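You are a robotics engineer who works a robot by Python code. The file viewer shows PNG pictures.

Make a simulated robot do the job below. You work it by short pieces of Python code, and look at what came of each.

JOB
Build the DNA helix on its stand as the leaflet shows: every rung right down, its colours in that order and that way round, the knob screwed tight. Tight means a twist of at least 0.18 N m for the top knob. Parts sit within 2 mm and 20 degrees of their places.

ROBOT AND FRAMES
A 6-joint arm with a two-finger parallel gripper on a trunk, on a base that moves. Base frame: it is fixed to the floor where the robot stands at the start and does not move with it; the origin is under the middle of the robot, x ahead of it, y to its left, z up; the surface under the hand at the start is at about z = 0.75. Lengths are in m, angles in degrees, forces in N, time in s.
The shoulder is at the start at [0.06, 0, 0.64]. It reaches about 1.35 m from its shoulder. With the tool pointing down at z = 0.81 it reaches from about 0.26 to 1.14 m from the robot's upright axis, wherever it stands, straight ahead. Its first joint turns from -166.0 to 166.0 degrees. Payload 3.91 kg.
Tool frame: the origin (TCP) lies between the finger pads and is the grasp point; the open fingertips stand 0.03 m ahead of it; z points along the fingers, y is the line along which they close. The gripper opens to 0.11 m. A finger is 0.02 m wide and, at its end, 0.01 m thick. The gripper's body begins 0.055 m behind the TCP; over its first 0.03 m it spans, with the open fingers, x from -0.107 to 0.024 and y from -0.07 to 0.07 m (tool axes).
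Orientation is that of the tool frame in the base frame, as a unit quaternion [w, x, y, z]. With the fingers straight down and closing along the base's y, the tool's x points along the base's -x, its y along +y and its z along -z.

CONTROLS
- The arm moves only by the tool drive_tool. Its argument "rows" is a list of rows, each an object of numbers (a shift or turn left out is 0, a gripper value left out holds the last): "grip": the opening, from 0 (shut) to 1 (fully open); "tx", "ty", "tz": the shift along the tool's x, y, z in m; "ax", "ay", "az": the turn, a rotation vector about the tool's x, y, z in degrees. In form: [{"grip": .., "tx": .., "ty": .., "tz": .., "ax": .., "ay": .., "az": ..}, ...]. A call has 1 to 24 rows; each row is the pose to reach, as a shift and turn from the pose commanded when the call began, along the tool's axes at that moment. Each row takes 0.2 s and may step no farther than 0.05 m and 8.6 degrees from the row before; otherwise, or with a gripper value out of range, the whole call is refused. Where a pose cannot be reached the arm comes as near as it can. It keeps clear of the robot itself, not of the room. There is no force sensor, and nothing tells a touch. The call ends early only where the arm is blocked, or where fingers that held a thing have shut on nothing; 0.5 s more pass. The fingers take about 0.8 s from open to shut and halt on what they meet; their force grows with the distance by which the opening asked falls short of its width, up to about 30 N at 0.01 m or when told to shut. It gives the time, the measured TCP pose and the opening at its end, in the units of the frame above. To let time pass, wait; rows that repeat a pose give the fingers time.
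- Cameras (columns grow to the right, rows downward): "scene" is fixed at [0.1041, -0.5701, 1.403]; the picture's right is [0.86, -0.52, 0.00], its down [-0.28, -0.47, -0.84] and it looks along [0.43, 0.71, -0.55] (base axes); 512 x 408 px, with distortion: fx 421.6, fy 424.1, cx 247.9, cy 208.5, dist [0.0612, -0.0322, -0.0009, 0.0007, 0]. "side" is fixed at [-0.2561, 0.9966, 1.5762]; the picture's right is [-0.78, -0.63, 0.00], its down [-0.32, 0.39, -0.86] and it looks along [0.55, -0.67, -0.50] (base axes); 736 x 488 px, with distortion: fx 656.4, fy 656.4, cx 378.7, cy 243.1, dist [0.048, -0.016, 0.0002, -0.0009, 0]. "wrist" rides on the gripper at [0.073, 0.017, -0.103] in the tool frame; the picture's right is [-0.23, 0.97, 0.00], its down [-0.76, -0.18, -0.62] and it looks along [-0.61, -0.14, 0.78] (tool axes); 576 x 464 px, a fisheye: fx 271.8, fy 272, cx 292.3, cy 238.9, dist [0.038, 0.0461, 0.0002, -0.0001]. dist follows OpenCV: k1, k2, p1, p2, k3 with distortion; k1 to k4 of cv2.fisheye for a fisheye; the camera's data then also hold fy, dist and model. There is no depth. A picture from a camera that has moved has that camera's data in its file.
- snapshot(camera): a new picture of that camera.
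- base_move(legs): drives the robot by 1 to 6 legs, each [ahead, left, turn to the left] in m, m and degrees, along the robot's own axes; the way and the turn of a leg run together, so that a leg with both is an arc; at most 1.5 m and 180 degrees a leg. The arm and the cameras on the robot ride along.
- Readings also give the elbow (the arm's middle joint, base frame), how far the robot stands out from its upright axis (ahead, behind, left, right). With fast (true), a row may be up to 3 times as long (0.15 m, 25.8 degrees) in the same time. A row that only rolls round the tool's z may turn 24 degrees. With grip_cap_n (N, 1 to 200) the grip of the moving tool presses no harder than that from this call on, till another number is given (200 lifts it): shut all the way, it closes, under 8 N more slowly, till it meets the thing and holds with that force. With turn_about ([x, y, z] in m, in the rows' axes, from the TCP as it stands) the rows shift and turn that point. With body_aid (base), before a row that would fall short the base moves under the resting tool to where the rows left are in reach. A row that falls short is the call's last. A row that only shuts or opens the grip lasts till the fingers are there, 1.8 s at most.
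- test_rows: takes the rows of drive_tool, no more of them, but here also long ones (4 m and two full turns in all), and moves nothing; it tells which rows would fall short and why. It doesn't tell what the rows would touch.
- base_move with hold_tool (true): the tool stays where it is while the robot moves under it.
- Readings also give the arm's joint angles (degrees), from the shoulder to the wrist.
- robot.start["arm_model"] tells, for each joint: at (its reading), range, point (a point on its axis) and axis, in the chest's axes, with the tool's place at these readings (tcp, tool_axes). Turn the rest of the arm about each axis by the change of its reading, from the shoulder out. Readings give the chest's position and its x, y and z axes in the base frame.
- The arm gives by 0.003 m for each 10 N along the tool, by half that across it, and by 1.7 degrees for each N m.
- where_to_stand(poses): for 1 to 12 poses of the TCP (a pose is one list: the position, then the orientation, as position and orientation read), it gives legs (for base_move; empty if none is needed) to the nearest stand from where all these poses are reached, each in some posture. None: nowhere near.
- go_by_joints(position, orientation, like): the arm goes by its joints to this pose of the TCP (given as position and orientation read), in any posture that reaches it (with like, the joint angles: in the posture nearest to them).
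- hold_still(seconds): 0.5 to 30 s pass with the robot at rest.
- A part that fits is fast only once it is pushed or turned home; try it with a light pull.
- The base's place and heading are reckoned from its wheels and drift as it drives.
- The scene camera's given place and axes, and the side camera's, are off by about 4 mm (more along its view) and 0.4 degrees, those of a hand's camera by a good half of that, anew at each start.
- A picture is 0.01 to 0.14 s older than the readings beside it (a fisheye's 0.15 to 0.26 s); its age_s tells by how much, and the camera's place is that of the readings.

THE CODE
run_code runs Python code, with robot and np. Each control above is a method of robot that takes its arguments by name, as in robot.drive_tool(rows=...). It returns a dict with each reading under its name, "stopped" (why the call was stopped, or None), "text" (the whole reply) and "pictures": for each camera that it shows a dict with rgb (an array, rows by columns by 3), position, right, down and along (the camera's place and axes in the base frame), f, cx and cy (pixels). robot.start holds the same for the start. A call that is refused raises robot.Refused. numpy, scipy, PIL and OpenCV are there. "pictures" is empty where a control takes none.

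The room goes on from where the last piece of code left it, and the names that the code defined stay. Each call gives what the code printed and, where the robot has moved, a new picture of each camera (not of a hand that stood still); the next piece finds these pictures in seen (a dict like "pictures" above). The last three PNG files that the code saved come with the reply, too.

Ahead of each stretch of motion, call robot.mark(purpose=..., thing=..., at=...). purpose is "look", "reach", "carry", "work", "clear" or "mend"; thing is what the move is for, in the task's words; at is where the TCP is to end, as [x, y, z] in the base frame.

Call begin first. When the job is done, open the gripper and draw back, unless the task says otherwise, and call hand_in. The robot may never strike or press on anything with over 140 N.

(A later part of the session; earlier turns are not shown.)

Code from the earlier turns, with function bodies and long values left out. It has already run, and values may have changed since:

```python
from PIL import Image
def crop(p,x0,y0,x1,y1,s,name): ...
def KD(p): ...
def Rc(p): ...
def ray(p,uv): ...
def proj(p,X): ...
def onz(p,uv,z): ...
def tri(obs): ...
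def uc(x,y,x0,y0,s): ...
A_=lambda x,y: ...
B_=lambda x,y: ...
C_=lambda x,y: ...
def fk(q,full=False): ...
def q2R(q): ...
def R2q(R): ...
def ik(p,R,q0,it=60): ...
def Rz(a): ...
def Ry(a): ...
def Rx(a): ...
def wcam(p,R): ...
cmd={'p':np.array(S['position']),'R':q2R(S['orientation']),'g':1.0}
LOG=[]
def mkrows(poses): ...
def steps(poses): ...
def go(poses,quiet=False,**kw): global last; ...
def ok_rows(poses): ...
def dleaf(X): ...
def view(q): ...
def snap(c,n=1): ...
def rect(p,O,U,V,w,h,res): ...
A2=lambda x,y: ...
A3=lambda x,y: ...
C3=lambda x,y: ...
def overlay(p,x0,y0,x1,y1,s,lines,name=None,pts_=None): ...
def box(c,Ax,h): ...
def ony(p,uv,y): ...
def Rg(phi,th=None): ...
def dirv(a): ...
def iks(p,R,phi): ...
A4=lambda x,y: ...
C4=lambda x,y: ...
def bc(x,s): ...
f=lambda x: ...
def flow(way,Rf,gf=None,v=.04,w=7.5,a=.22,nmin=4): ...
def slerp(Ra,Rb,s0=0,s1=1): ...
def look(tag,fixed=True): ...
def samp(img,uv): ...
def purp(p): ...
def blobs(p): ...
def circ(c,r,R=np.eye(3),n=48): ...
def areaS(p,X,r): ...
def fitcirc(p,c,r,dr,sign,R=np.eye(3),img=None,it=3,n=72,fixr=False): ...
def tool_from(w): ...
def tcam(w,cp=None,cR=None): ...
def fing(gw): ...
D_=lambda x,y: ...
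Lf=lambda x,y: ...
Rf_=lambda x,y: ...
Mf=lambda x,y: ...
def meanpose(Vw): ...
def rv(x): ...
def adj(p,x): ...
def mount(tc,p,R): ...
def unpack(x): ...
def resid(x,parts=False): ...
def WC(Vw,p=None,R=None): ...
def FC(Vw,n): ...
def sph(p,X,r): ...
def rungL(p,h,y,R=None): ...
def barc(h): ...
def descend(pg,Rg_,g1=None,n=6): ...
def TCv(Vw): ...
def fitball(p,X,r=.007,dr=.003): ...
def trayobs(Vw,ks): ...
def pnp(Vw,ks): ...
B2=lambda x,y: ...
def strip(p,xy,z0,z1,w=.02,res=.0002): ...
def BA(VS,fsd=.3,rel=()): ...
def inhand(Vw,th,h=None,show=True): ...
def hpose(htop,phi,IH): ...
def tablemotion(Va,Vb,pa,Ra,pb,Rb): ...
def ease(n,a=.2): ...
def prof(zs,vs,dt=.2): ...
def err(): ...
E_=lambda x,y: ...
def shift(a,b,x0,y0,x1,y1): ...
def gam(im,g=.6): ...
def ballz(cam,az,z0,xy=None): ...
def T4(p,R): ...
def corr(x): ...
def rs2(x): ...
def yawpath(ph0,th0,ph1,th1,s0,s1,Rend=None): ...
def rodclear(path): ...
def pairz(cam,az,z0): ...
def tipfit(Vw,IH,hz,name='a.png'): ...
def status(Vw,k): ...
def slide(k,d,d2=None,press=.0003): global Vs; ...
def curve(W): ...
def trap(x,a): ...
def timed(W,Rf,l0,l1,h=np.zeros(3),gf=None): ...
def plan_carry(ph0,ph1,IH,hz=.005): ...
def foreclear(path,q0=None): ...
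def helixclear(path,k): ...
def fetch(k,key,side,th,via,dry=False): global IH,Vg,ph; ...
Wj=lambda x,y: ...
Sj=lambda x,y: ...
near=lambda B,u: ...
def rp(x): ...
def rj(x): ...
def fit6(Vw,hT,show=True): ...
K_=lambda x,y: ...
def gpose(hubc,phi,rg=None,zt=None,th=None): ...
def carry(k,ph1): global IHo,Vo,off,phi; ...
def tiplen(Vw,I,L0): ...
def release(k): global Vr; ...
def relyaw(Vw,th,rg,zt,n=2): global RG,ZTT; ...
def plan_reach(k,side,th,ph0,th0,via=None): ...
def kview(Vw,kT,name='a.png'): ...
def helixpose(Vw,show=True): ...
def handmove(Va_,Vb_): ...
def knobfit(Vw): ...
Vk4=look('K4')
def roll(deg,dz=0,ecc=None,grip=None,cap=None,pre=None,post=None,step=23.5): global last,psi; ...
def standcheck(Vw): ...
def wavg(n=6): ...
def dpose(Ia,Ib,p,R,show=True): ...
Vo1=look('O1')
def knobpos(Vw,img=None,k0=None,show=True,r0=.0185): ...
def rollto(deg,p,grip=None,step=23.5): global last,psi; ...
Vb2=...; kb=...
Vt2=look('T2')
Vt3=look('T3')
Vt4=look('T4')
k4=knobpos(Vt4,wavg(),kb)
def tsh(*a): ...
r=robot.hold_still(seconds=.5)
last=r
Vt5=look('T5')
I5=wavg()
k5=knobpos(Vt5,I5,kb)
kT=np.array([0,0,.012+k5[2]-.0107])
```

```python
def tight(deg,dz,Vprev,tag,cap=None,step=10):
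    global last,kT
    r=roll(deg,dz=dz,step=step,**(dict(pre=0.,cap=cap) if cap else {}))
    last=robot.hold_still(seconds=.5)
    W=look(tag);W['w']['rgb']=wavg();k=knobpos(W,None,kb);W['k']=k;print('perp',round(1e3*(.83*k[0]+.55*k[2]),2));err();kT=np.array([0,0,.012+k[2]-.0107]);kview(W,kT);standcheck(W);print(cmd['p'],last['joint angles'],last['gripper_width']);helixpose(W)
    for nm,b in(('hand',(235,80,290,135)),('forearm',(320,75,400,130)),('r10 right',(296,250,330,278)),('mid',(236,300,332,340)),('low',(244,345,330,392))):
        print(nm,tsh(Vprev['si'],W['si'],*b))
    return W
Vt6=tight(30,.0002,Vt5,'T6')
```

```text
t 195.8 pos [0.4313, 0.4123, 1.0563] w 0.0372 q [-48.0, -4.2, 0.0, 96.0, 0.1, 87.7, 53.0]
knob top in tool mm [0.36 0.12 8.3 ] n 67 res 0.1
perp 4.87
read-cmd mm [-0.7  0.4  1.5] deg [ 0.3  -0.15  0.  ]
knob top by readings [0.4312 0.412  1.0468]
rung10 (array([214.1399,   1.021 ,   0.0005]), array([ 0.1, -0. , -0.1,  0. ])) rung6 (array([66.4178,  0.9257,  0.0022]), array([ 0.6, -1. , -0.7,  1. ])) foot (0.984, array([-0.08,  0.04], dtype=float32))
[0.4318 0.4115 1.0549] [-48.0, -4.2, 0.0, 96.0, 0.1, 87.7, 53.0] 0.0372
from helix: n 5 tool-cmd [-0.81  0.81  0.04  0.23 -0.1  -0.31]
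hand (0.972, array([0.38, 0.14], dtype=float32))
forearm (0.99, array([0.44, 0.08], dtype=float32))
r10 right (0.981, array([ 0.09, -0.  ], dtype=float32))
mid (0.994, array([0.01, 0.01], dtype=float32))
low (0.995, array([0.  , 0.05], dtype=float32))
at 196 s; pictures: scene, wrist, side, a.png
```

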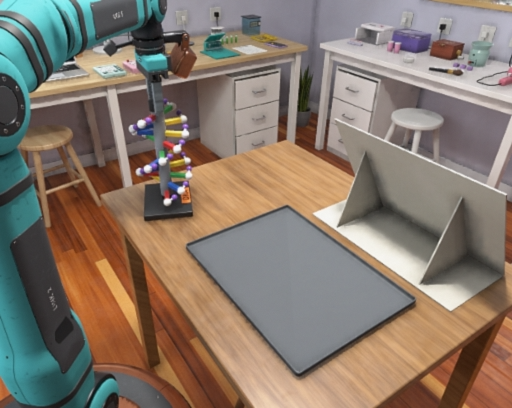

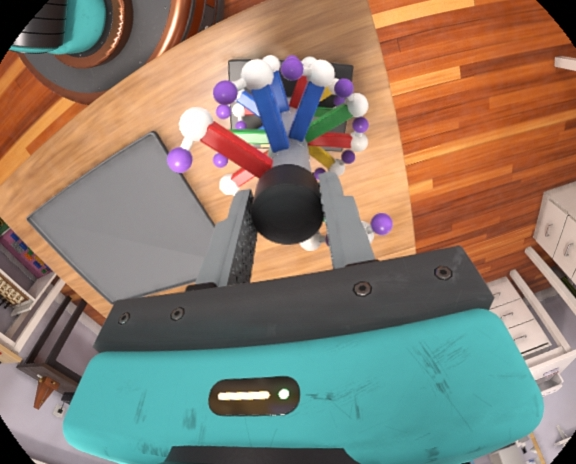

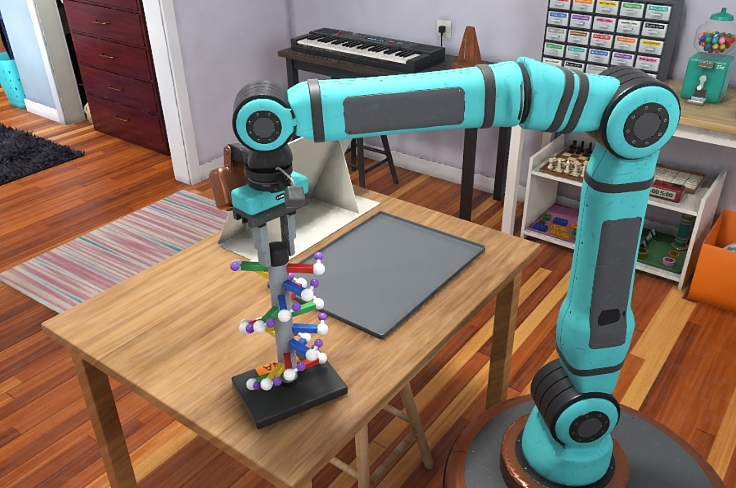

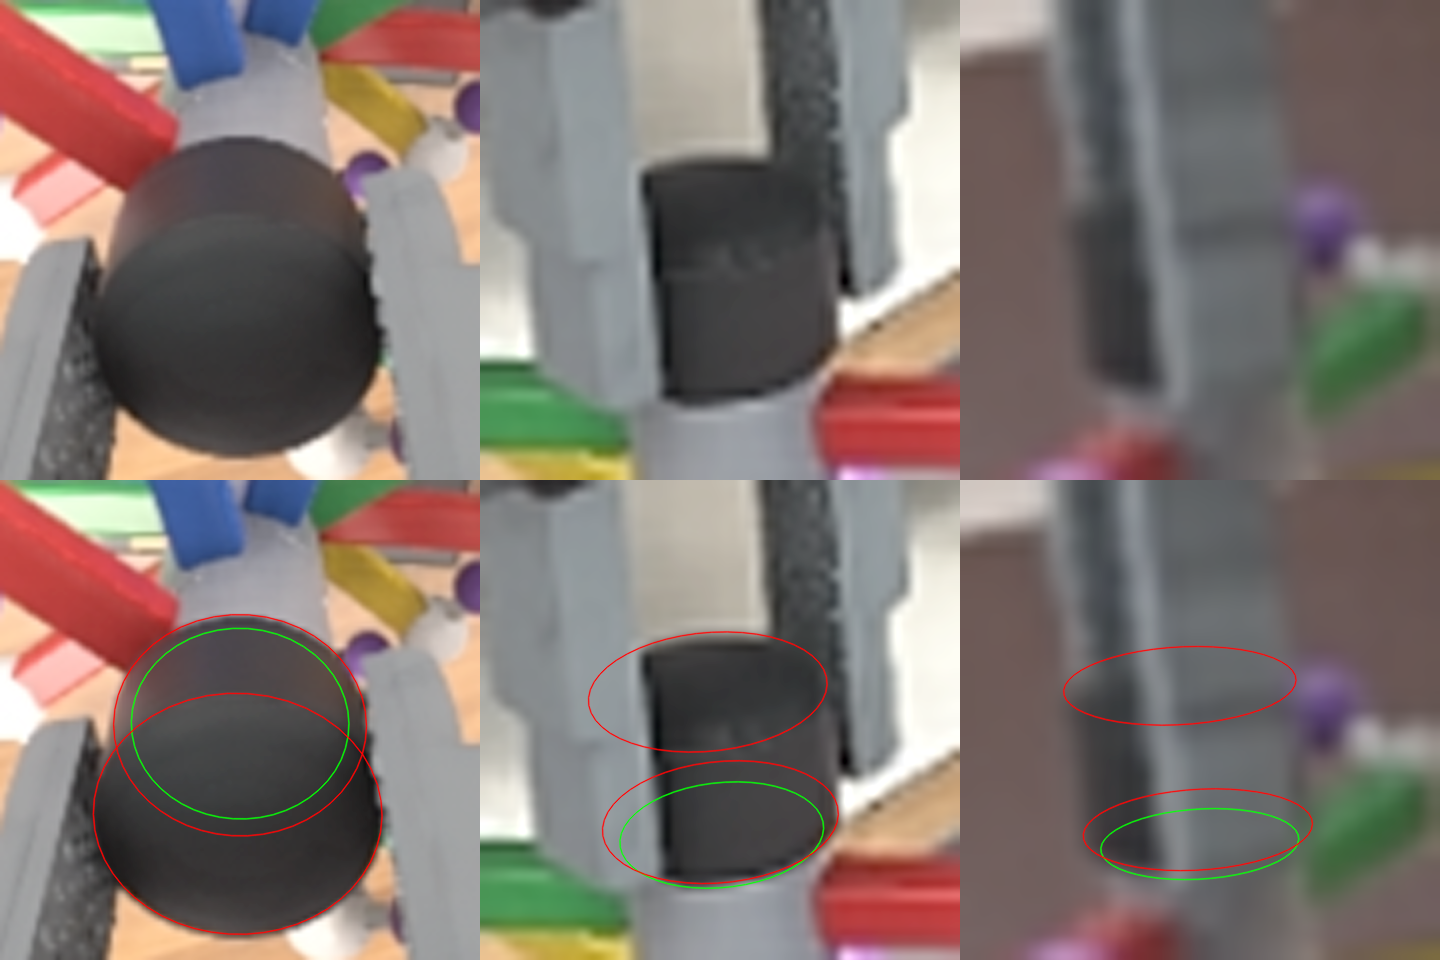

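```python
Vt7=tight(40,.0002,Vt6,'T7')
```

```text
t 197.7 pos [0.4315, 0.413, 1.0562] w 0.037 q [-48.0, -4.1, 0.0, 96.0, 0.1, 87.9, 93.1]
knob top in tool mm [0.33 0.16 8.22] n 70 res 0.091
perp 4.8
read-cmd mm [-0.3  1.2  1.7] deg [ 0.1   0.02 -0.04]
knob top by readings [0.4315 0.4127 1.0469]
rung10 (array([214.3926,   1.0209,   0.0004]), array([ 0., -0., -0.,  0.])) rung6 (array([66.4975,  0.9256,  0.0021]), array([ 0.6, -1. , -0.7,  1. ])) foot (0.992, array([ 0.01, -0.01], dtype=float32))
[0.4318 0.4115 1.0547] [-48.0, -4.1, 0.0, 96.0, 0.0, 87.9, 93.1] 0.0372
from helix: n 8 tool-cmd [-0.99  0.77  0.13  0.13 -0.12 -0.19]
hand (0.977, array([-0.81,  0.37], dtype=float32))
forearm (0.991, array([-0.61,  0.24], dtype=float32))
r10 right (0.999, array([-0.03, -0.  ], dtype=float32))
mid (0.993, array([0.03, 0.03], dtype=float32))
low (0.997, array([-0.02, -0.01], dtype=float32))
at 198 s; pictures: scene, wrist, side, a.png
```

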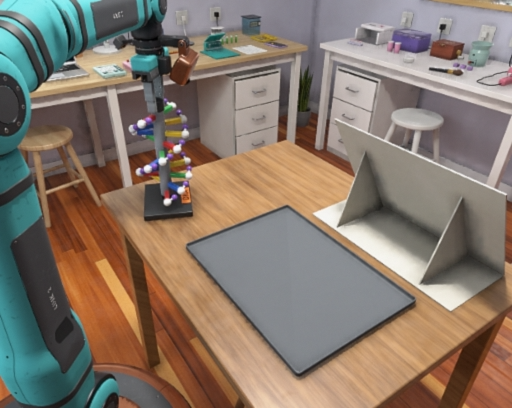

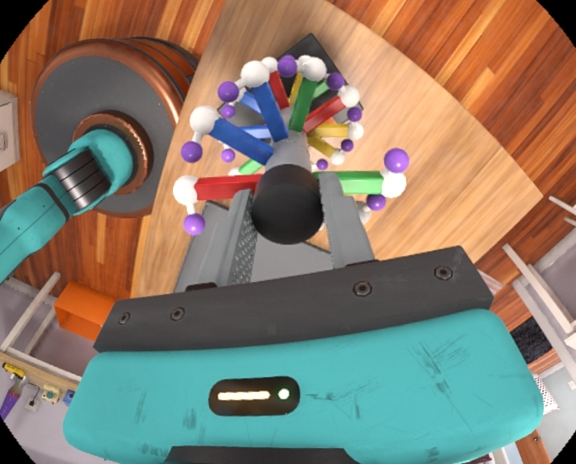

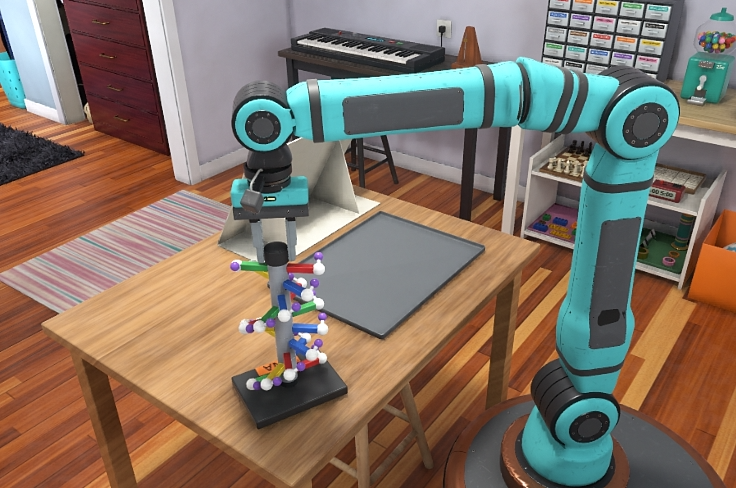

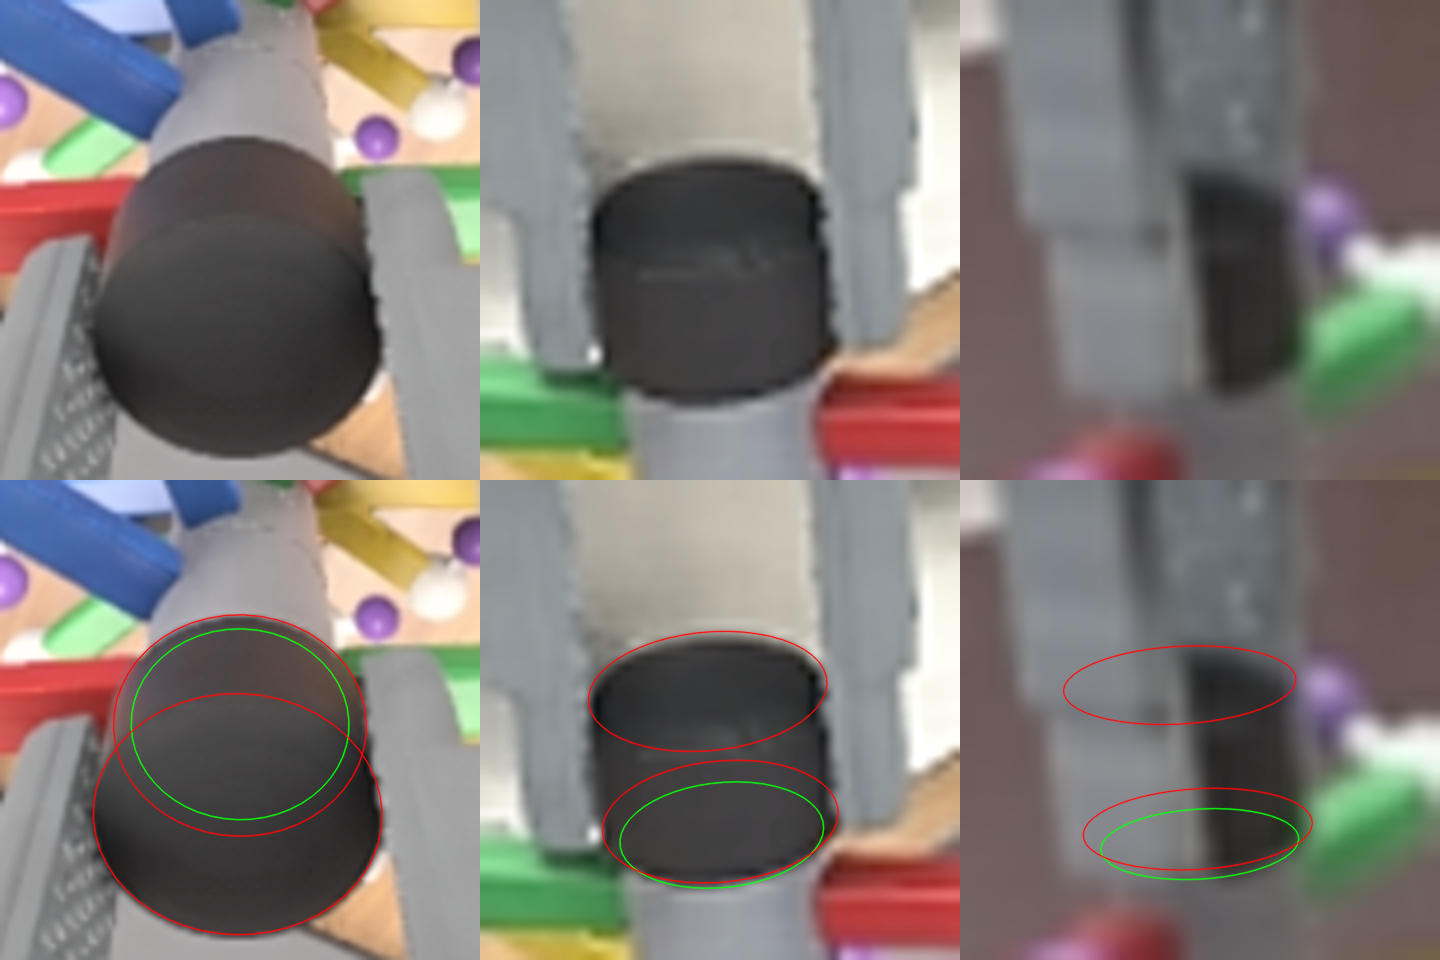

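```python
def edges(v,cols):
    I=v['si']['rgb'].astype(float).mean(2);I=(I/255)**2.2;o=[]
    for x in cols:
        a=I[237:247,x];hi=a[:2].mean();lo=a[-2:].mean();t=237+np.clip((a-lo)/(hi-lo),0,1.3).sum()
        b=I[260:270,x];lo=b[:2].mean();hi=b[-2:].mean();u=270-((b-lo)/(hi-lo)).sum();o.append((t,u))
    return np.mean(o,0).round(2)
for v in(Vk4,Vb2,Vb3,Vt5,Vt6,Vt7):print(v['tag'],edges(v,[279,280]),edges(v,[274,275,276,277,278]))
Image.fromarray(np.vstack([np.hstack([gam(overlay(FC(v,'si'),258,234,296,274,13,[]),.6) for v in row]) for row in((Vk4,Vb2,Vb3),(Vt5,Vt6,Vt7))])).save('a.png')
for r in LOG[-12:]:print(r['time'],r['position'],r['joint angles'],r['gripper_width'])
```

```text
K4 [240.24 266.36] [240.82 244.08]
B2 [240.78 266.14] [240.53 267.1 ]
B3 [241.72 266.18] [241.19 267.29]
T5 [241.14 265.88] [241.91 258.  ]
T6 [241.46 265.88] [241.55 266.6 ]
T7 [241.65 266.07] [241.56 266.69]
170.3 [0.4331, 0.4138, 1.0626] [-48.2, -3.9, 0.0, 95.1, -0.4, 88.5, -158.7] 0.0361
171.1 [0.4336, 0.4127, 1.0617] [-48.1, -3.9, 0.0, 95.2, -0.3, 88.5, -158.8] 0.036
174.8 [0.4329, 0.4127, 1.0608] [-48.2, -3.9, 0.0, 95.3, -0.2, 88.5, 158.0] 0.0371
175.4 [0.4322, 0.4166, 1.058] [-48.3, -3.8, 0.0, 95.5, -0.2, 88.3, 158.1] 0.0519
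179.4 [0.432, 0.4123, 1.0596] [-48.0, -4.1, 0.0, 95.7, 0.1, 88.3, -157.0] 0.0519
182.8 [0.4319, 0.4128, 1.0583] [-48.0, -4.1, 0.0, 95.7, 0.0, 88.0, 2.9] 0.0372
185.0 [0.4317, 0.4122, 1.0583] [-48.0, -4.2, 0.0, 95.9, -0.1, 87.9, 159.0] 0.0372
189.2 [0.4309, 0.412, 1.0584] [-48.0, -4.1, 0.0, 95.7, 0.1, 88.2, -157.1] 0.0496
192.7 [0.4315, 0.4122, 1.0566] [-48.0, -4.1, 0.0, 95.9, 0.1, 88.1, 3.2] 0.0373
194.1 [0.4314, 0.4122, 1.0564] [-48.0, -4.2, 0.0, 96.0, 0.1, 87.9, 23.1] 0.0372
195.8 [0.4313, 0.4123, 1.0563] [-48.0, -4.2, 0.0, 96.0, 0.1, 87.7, 53.0] 0.0372
197.7 [0.4315, 0.413, 1.0562] [-48.0, -4.1, 0.0, 96.0, 0.1, 87.9, 93.1] 0.037
at 198 s; pictures: a.png
```

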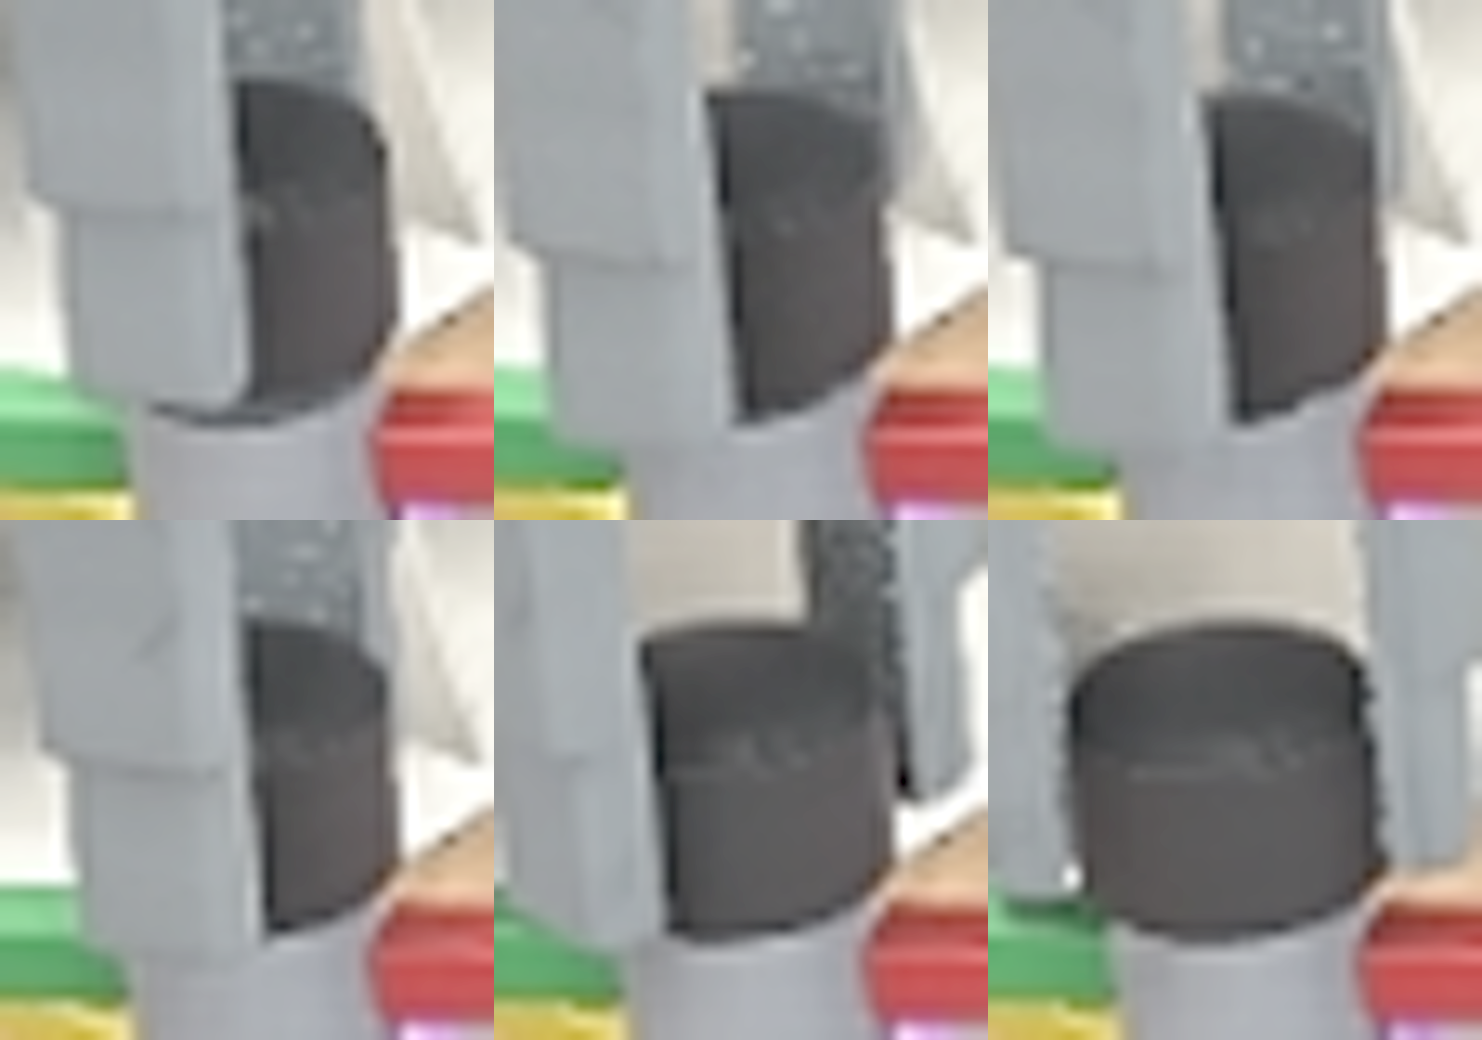

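```python
r=roll(33,dz=.0002,step=11)
W=look('T8');k=knobpos(W,wavg(),kb);print('perp',round(1e3*(.83*k[0]+.55*k[2]),2));err();kview(W,kT);standcheck(W);Vt8=W
print(edges(W,[279,280]),edges(W,[274,275,276,277,278]))
for nm,b in(('hand',(235,80,290,135)),('forearm',(320,75,400,130)),('r10 right',(296,250,330,278)),('mid',(236,300,332,340)),('low',(244,345,330,392))):print(nm,tsh(Vt7['si'],W['si'],*b))
```

```text
t 199.5 pos [0.4316, 0.413, 1.0561] w 0.0372 q [-48.0, -4.1, 0.0, 96.0, 0.1, 87.8, 125.9]
knob top in tool mm [0.35 0.13 8.14] n 64 res 0.089
perp 4.77
read-cmd mm [-0.1  1.5  1.8] deg [ 0.17 -0.12  0.09]
knob top by readings [0.4317 0.413  1.0468]
rung10 (array([214.3798,   1.0208,   0.0004]), array([ 0.1, -0. , -0.1,  0. ])) rung6 (array([66.4624,  0.9256,  0.0021]), array([ 0.6, -1. , -0.7,  1. ])) foot (0.988, array([ 0.08, -0.02], dtype=float32))
[241.77 266.08] [241.65 266.72]
hand (0.978, array([0.38, 0.1 ], dtype=float32))
forearm (0.993, array([0.42, 0.06], dtype=float32))
r10 right (0.991, array([-0.06,  0.01], dtype=float32))
mid (0.964, array([ 0.1 , -0.05], dtype=float32))
low (0.995, array([0.  , 0.02], dtype=float32))
at 199 s; pictures: scene, wrist, side, a.png
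```

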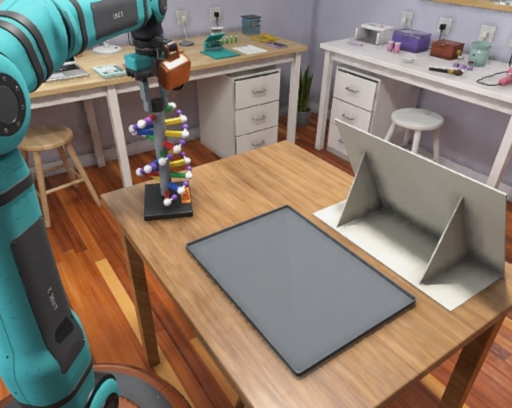

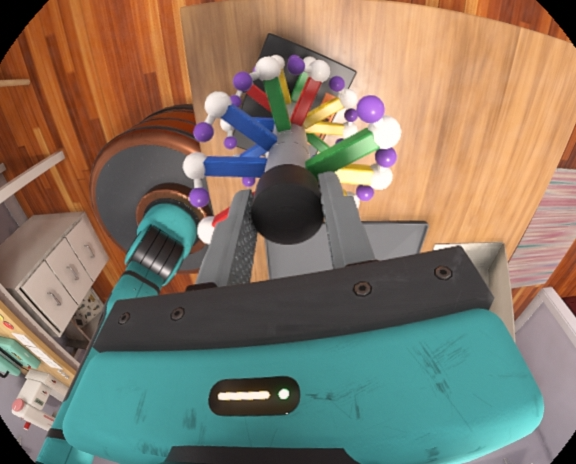

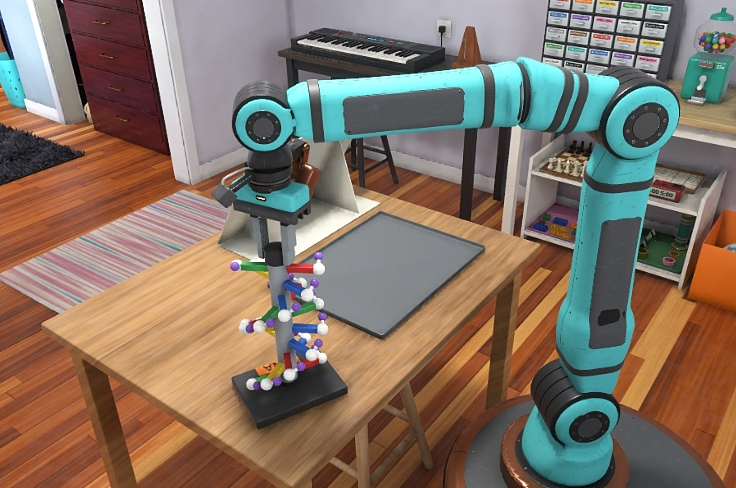

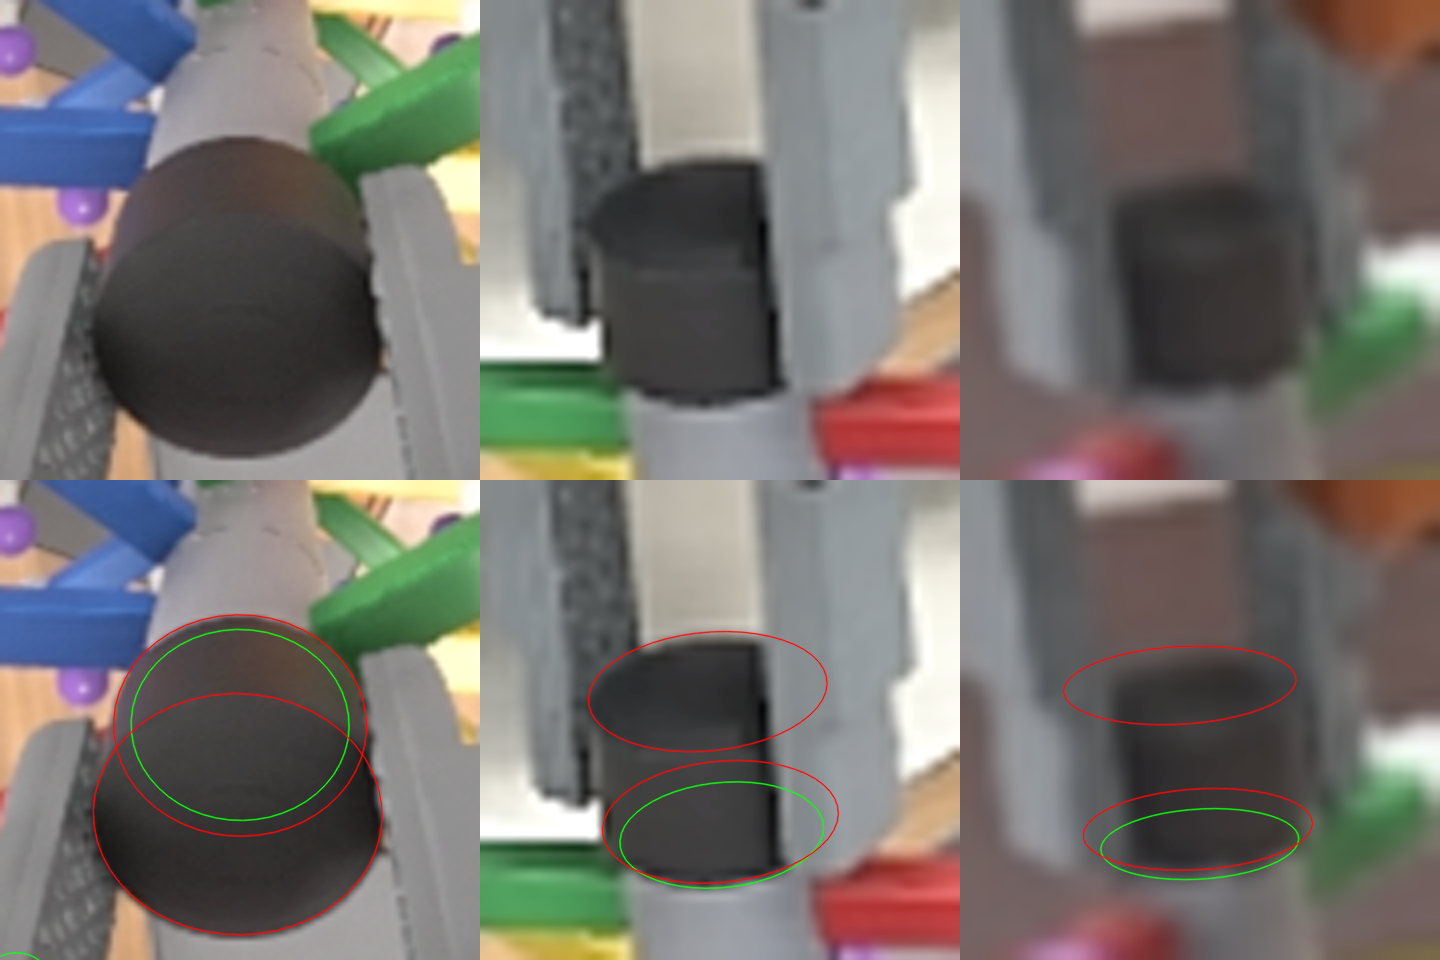

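```python
Vt9=tight(33,.0001,Vt8,'T9',step=11);print(edges(Vt9,[271,272,273]),edges(Vt8,[271,272,273]),edges(Vt3,[271,272,273]))
go([(cmd['p'],cmd['R'],.45)])
Vo3=look('O3');Vo3['w']['rgb']=wavg();x=dpose(Vt9['w']['rgb'],Vo3['w']['rgb'],cmd['p'],cmd['R']);print('twist let go Nm',round(-x[5]/1.7,3));knobpos(Vo3,None,kb);err();kview(Vo3,kT,'b.png');standcheck(Vo3)
for nm,b in(('hand',(235,80,290,135)),('r10 right',(296,250,330,278)),('mid',(236,300,332,340)),('low',(244,345,330,392))):print(nm,tsh(Vt9['si'],Vo3['si'],*b),tsh(Vo1['si'],Vo3['si'],*b))
print('knob',tsh(Vt3['sc'],Vt9['sc'],150,94,161,106),tsh(Vo1['sc'],Vo3['sc'],150,94,161,106))
```

```text
t 200.7 pos [0.4317, 0.413, 1.0559] w 0.0372 q [-48.0, -4.2, 0.0, 96.1, 0.0, 87.7, 159.2]
knob top in tool mm [0.37 0.08 8.2 ] n 57 res 0.091
perp 4.82
read-cmd mm [0.3 0.8 1.8] deg [ 0.24 -0.21 -0.07]
knob top by readings [0.4322 0.4123 1.0467]
rung10 (array([214.2047,   1.0207,   0.0004]), array([ 0.1, -0. , -0.1,  0. ])) rung6 (array([66.461 ,  0.9257,  0.0021]), array([ 0.6, -0.9, -0.7,  0.9])) foot (0.975, array([ 0.15, -0.04], dtype=float32))
[0.4318 0.4115 1.0544] [-48.0, -4.2, 0.0, 96.1, 0.0, 87.7, 159.2] 0.0372
from helix: n 7 tool-cmd [ 0.07  0.46  0.61  0.26 -0.05  0.1 ]
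hand (0.986, array([0.14, 0.17], dtype=float32))
forearm (0.995, array([0.26, 0.09], dtype=float32))
r10 right (0.956, array([0.21, 0.09], dtype=float32))
mid (0.986, array([0.01, 0.01], dtype=float32))
low (0.997, array([-0.01, -0.01], dtype=float32))
[242.94 266.71] [242.05 266.67] [241.17 266.53]
t 202.0 pos [0.4329, 0.4126, 1.0531] err mm [ 1.1  1.1 -1.3] deg [ 0.06 -0.09  0.06] w 0.0491 q [-48.1, -4.1, 0.0, 96.2, 0.0, 87.6, 159.0]
hand moved mm [-0.07 -1.47 -1.42] deg [-0.018  0.042 -0.099] n 293 98 res px 0.15
twist let go Nm 0.058
knob top in tool mm [ 1.26 -0.33  6.72] n 59 res 0.077
read-cmd mm [ 0.5  0.1 -0.8] deg [ 0.04 -0.12  0.05]
knob top by readings [0.4323 0.4116 1.0441]
rung10 (array([214.2055,   1.0207,   0.0004]), array([ 0.1, -0. , -0. ,  0. ])) rung6 (array([66.4866,  0.9257,  0.0021]), array([ 0.6, -0.9, -0.7,  0.9])) foot (0.974, array([ 0.13, -0.06], dtype=float32))
hand (0.983, array([0.1 , 1.23], dtype=float32)) (0.98, array([2.59, 1.85], dtype=float32))
r10 right (0.999, array([ 0.02, -0.01], dtype=float32)) (0.985, array([ 0.07, -0.19], dtype=float32))
mid (0.999, array([0.01, 0.01], dtype=float32)) (0.983, array([ 0.01, -0.24], dtype=float32))
low (1.0, array([0.02, 0.01], dtype=float32)) (0.998, array([ 0.02, -0.08], dtype=float32))
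knob (0.984, array([-0.09,  0.55], dtype=float32)) (0.948, array([-0.63,  1.11], dtype=float32))
at 202 s; pictures: scene, wrist, side, a.png, b.png
```

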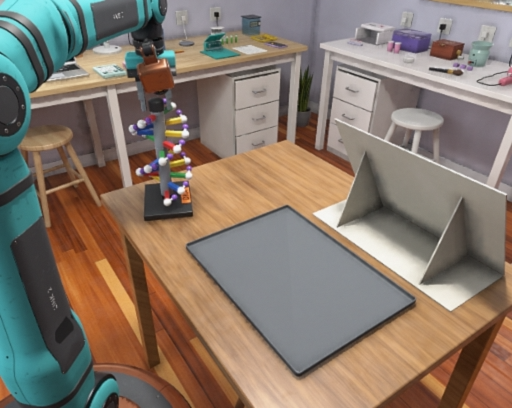

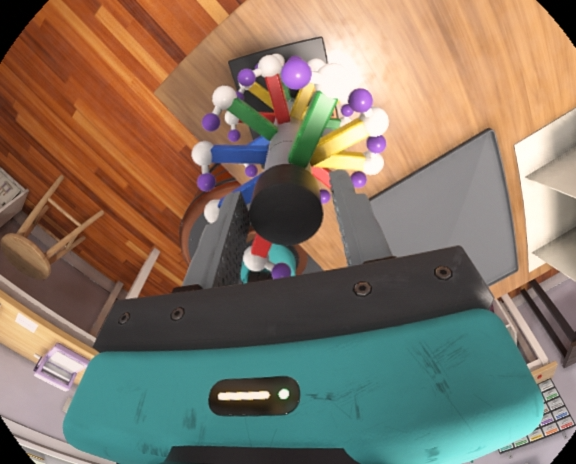

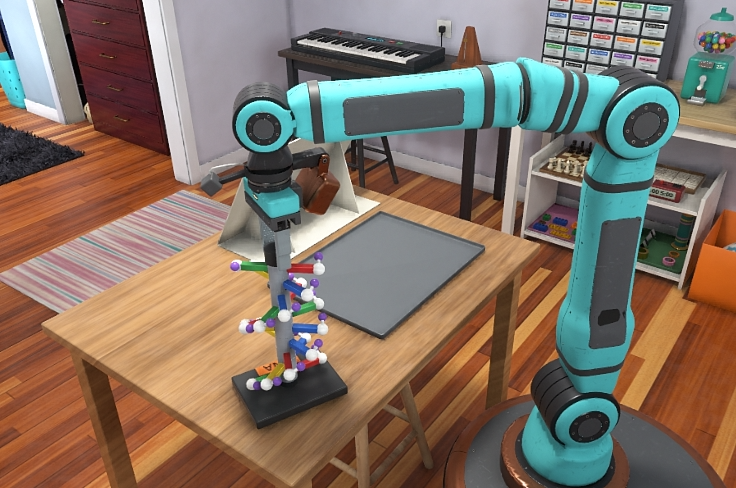

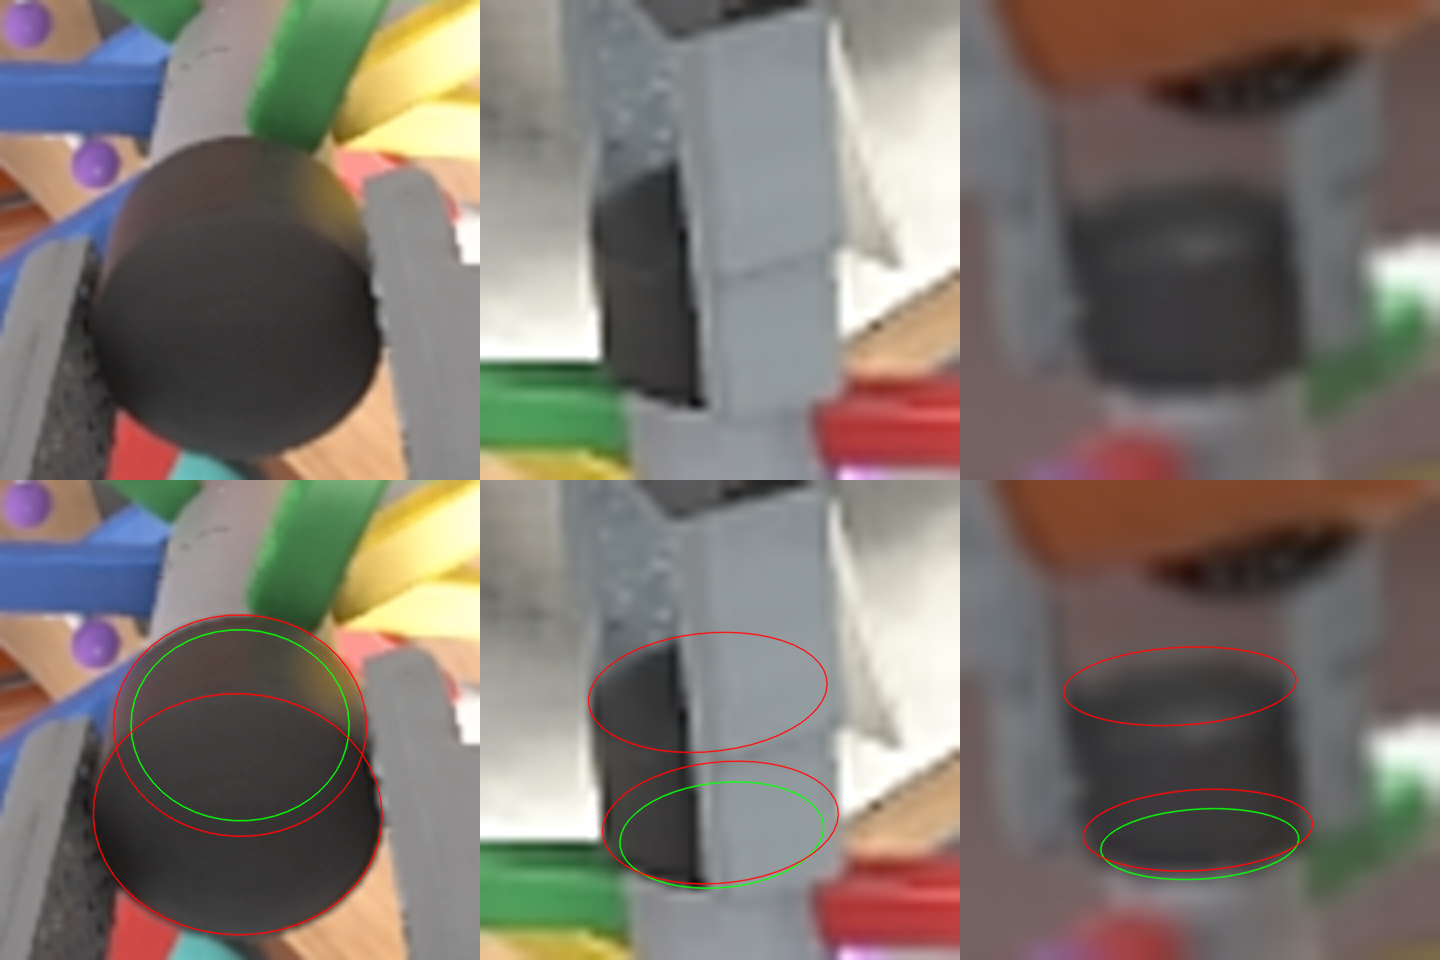

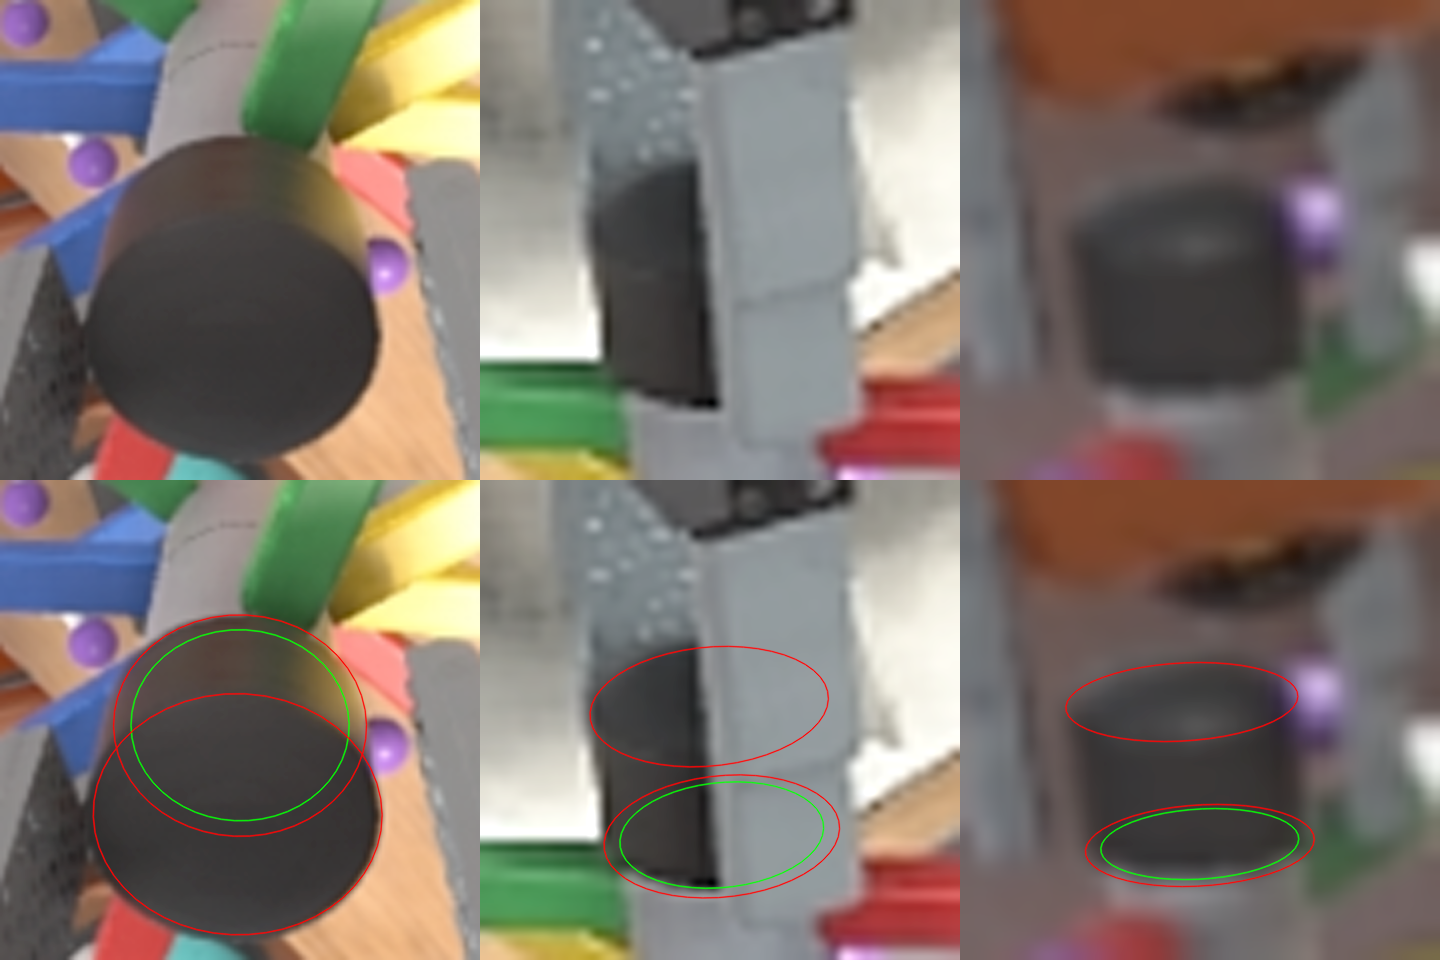

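```python
robot.mark(purpose='work',thing='the knob',at=[.4318,.4119,1.055])
r=rollto(-316,[.4317,.4119,1.0570])
if not r['stopped']:
    Vb4=look('B4');Vb4['w']['rgb']=wavg();kb=knobpos(Vb4,None,[0,0,.009]);print('perp',round(1e3*(.83*kb[0]+.55*kb[2]),2));err()
    if np.hypot(*kb[:2])<.0025:
        r=roll(160,dz=.0022,pre=0.,cap=4.5);cmd['g']=0.
        W=Vt10=look('T10');W['w']['rgb']=wavg();k=knobpos(W,None,kb);print('perp',round(1e3*(.83*k[0]+.55*k[2]),2));err();kT=np.array([0,0,.012+k[2]-.0107]);kview(W,kT);standcheck(W);print(cmd['p'])
        print('knob',tsh(Vt4['sc'],W['sc'],148,94,163,106),'hand',tsh(Vt4['si'],W['si'],235,75,290,135))
        Image.fromarray(np.vstack([np.hstack([gam(overlay(FC(v,k_),*b,[]),.7) for v in(Vt2,Vt4,W)]) for k_,b in(('si',(253,226,301,274,10)),('sc',(141,86,173,118,15)))]+[np.hstack([gam(overlay(TCv(v),228,130,348,250,4,[]),.8) for v in(Vt2,Vt4,W)])])).save('b.png')
```

```text
t 205.6 pos [0.4327, 0.4126, 1.0572] w 0.0491 q [-48.0, -4.0, 0.0, 95.8, 0.1, 88.1, -157.3]
knob top in tool mm [1.41 0.26 8.93] n 70 res 0.098
perp 6.09
read-cmd mm [1.5 0.2 0.5] deg [0.09 0.13 0.33]
t 208.8 pos [0.4312, 0.4125, 1.0559] w 0.0373 q [-48.1, -4.1, 0.0, 96.0, -0.1, 87.8, 3.3]
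knob top in tool mm [0.85 0.18 8.46] n 71 res 0.103
perp 5.36
read-cmd mm [-0.3  0.4  1.3] deg [ 0.13 -0.14 -0.22]
knob top by readings [0.4315 0.4123 1.0463]
rung10 (array([214.3772,   1.0208,   0.0004]), array([ 0.1, -0. , -0.1,  0. ])) rung6 (array([66.4537,  0.9256,  0.0022]), array([ 0.6, -1. , -0.7,  1. ])) foot (0.991, array([-0.02, -0.04], dtype=float32))
[0.4317 0.4119 1.0548]
knob (0.946, array([0.05, 0.64], dtype=float32)) hand (0.983, array([0.24, 0.9 ], dtype=float32))
at 209 s; pictures: scene, wrist, side, a.png, b.png
```

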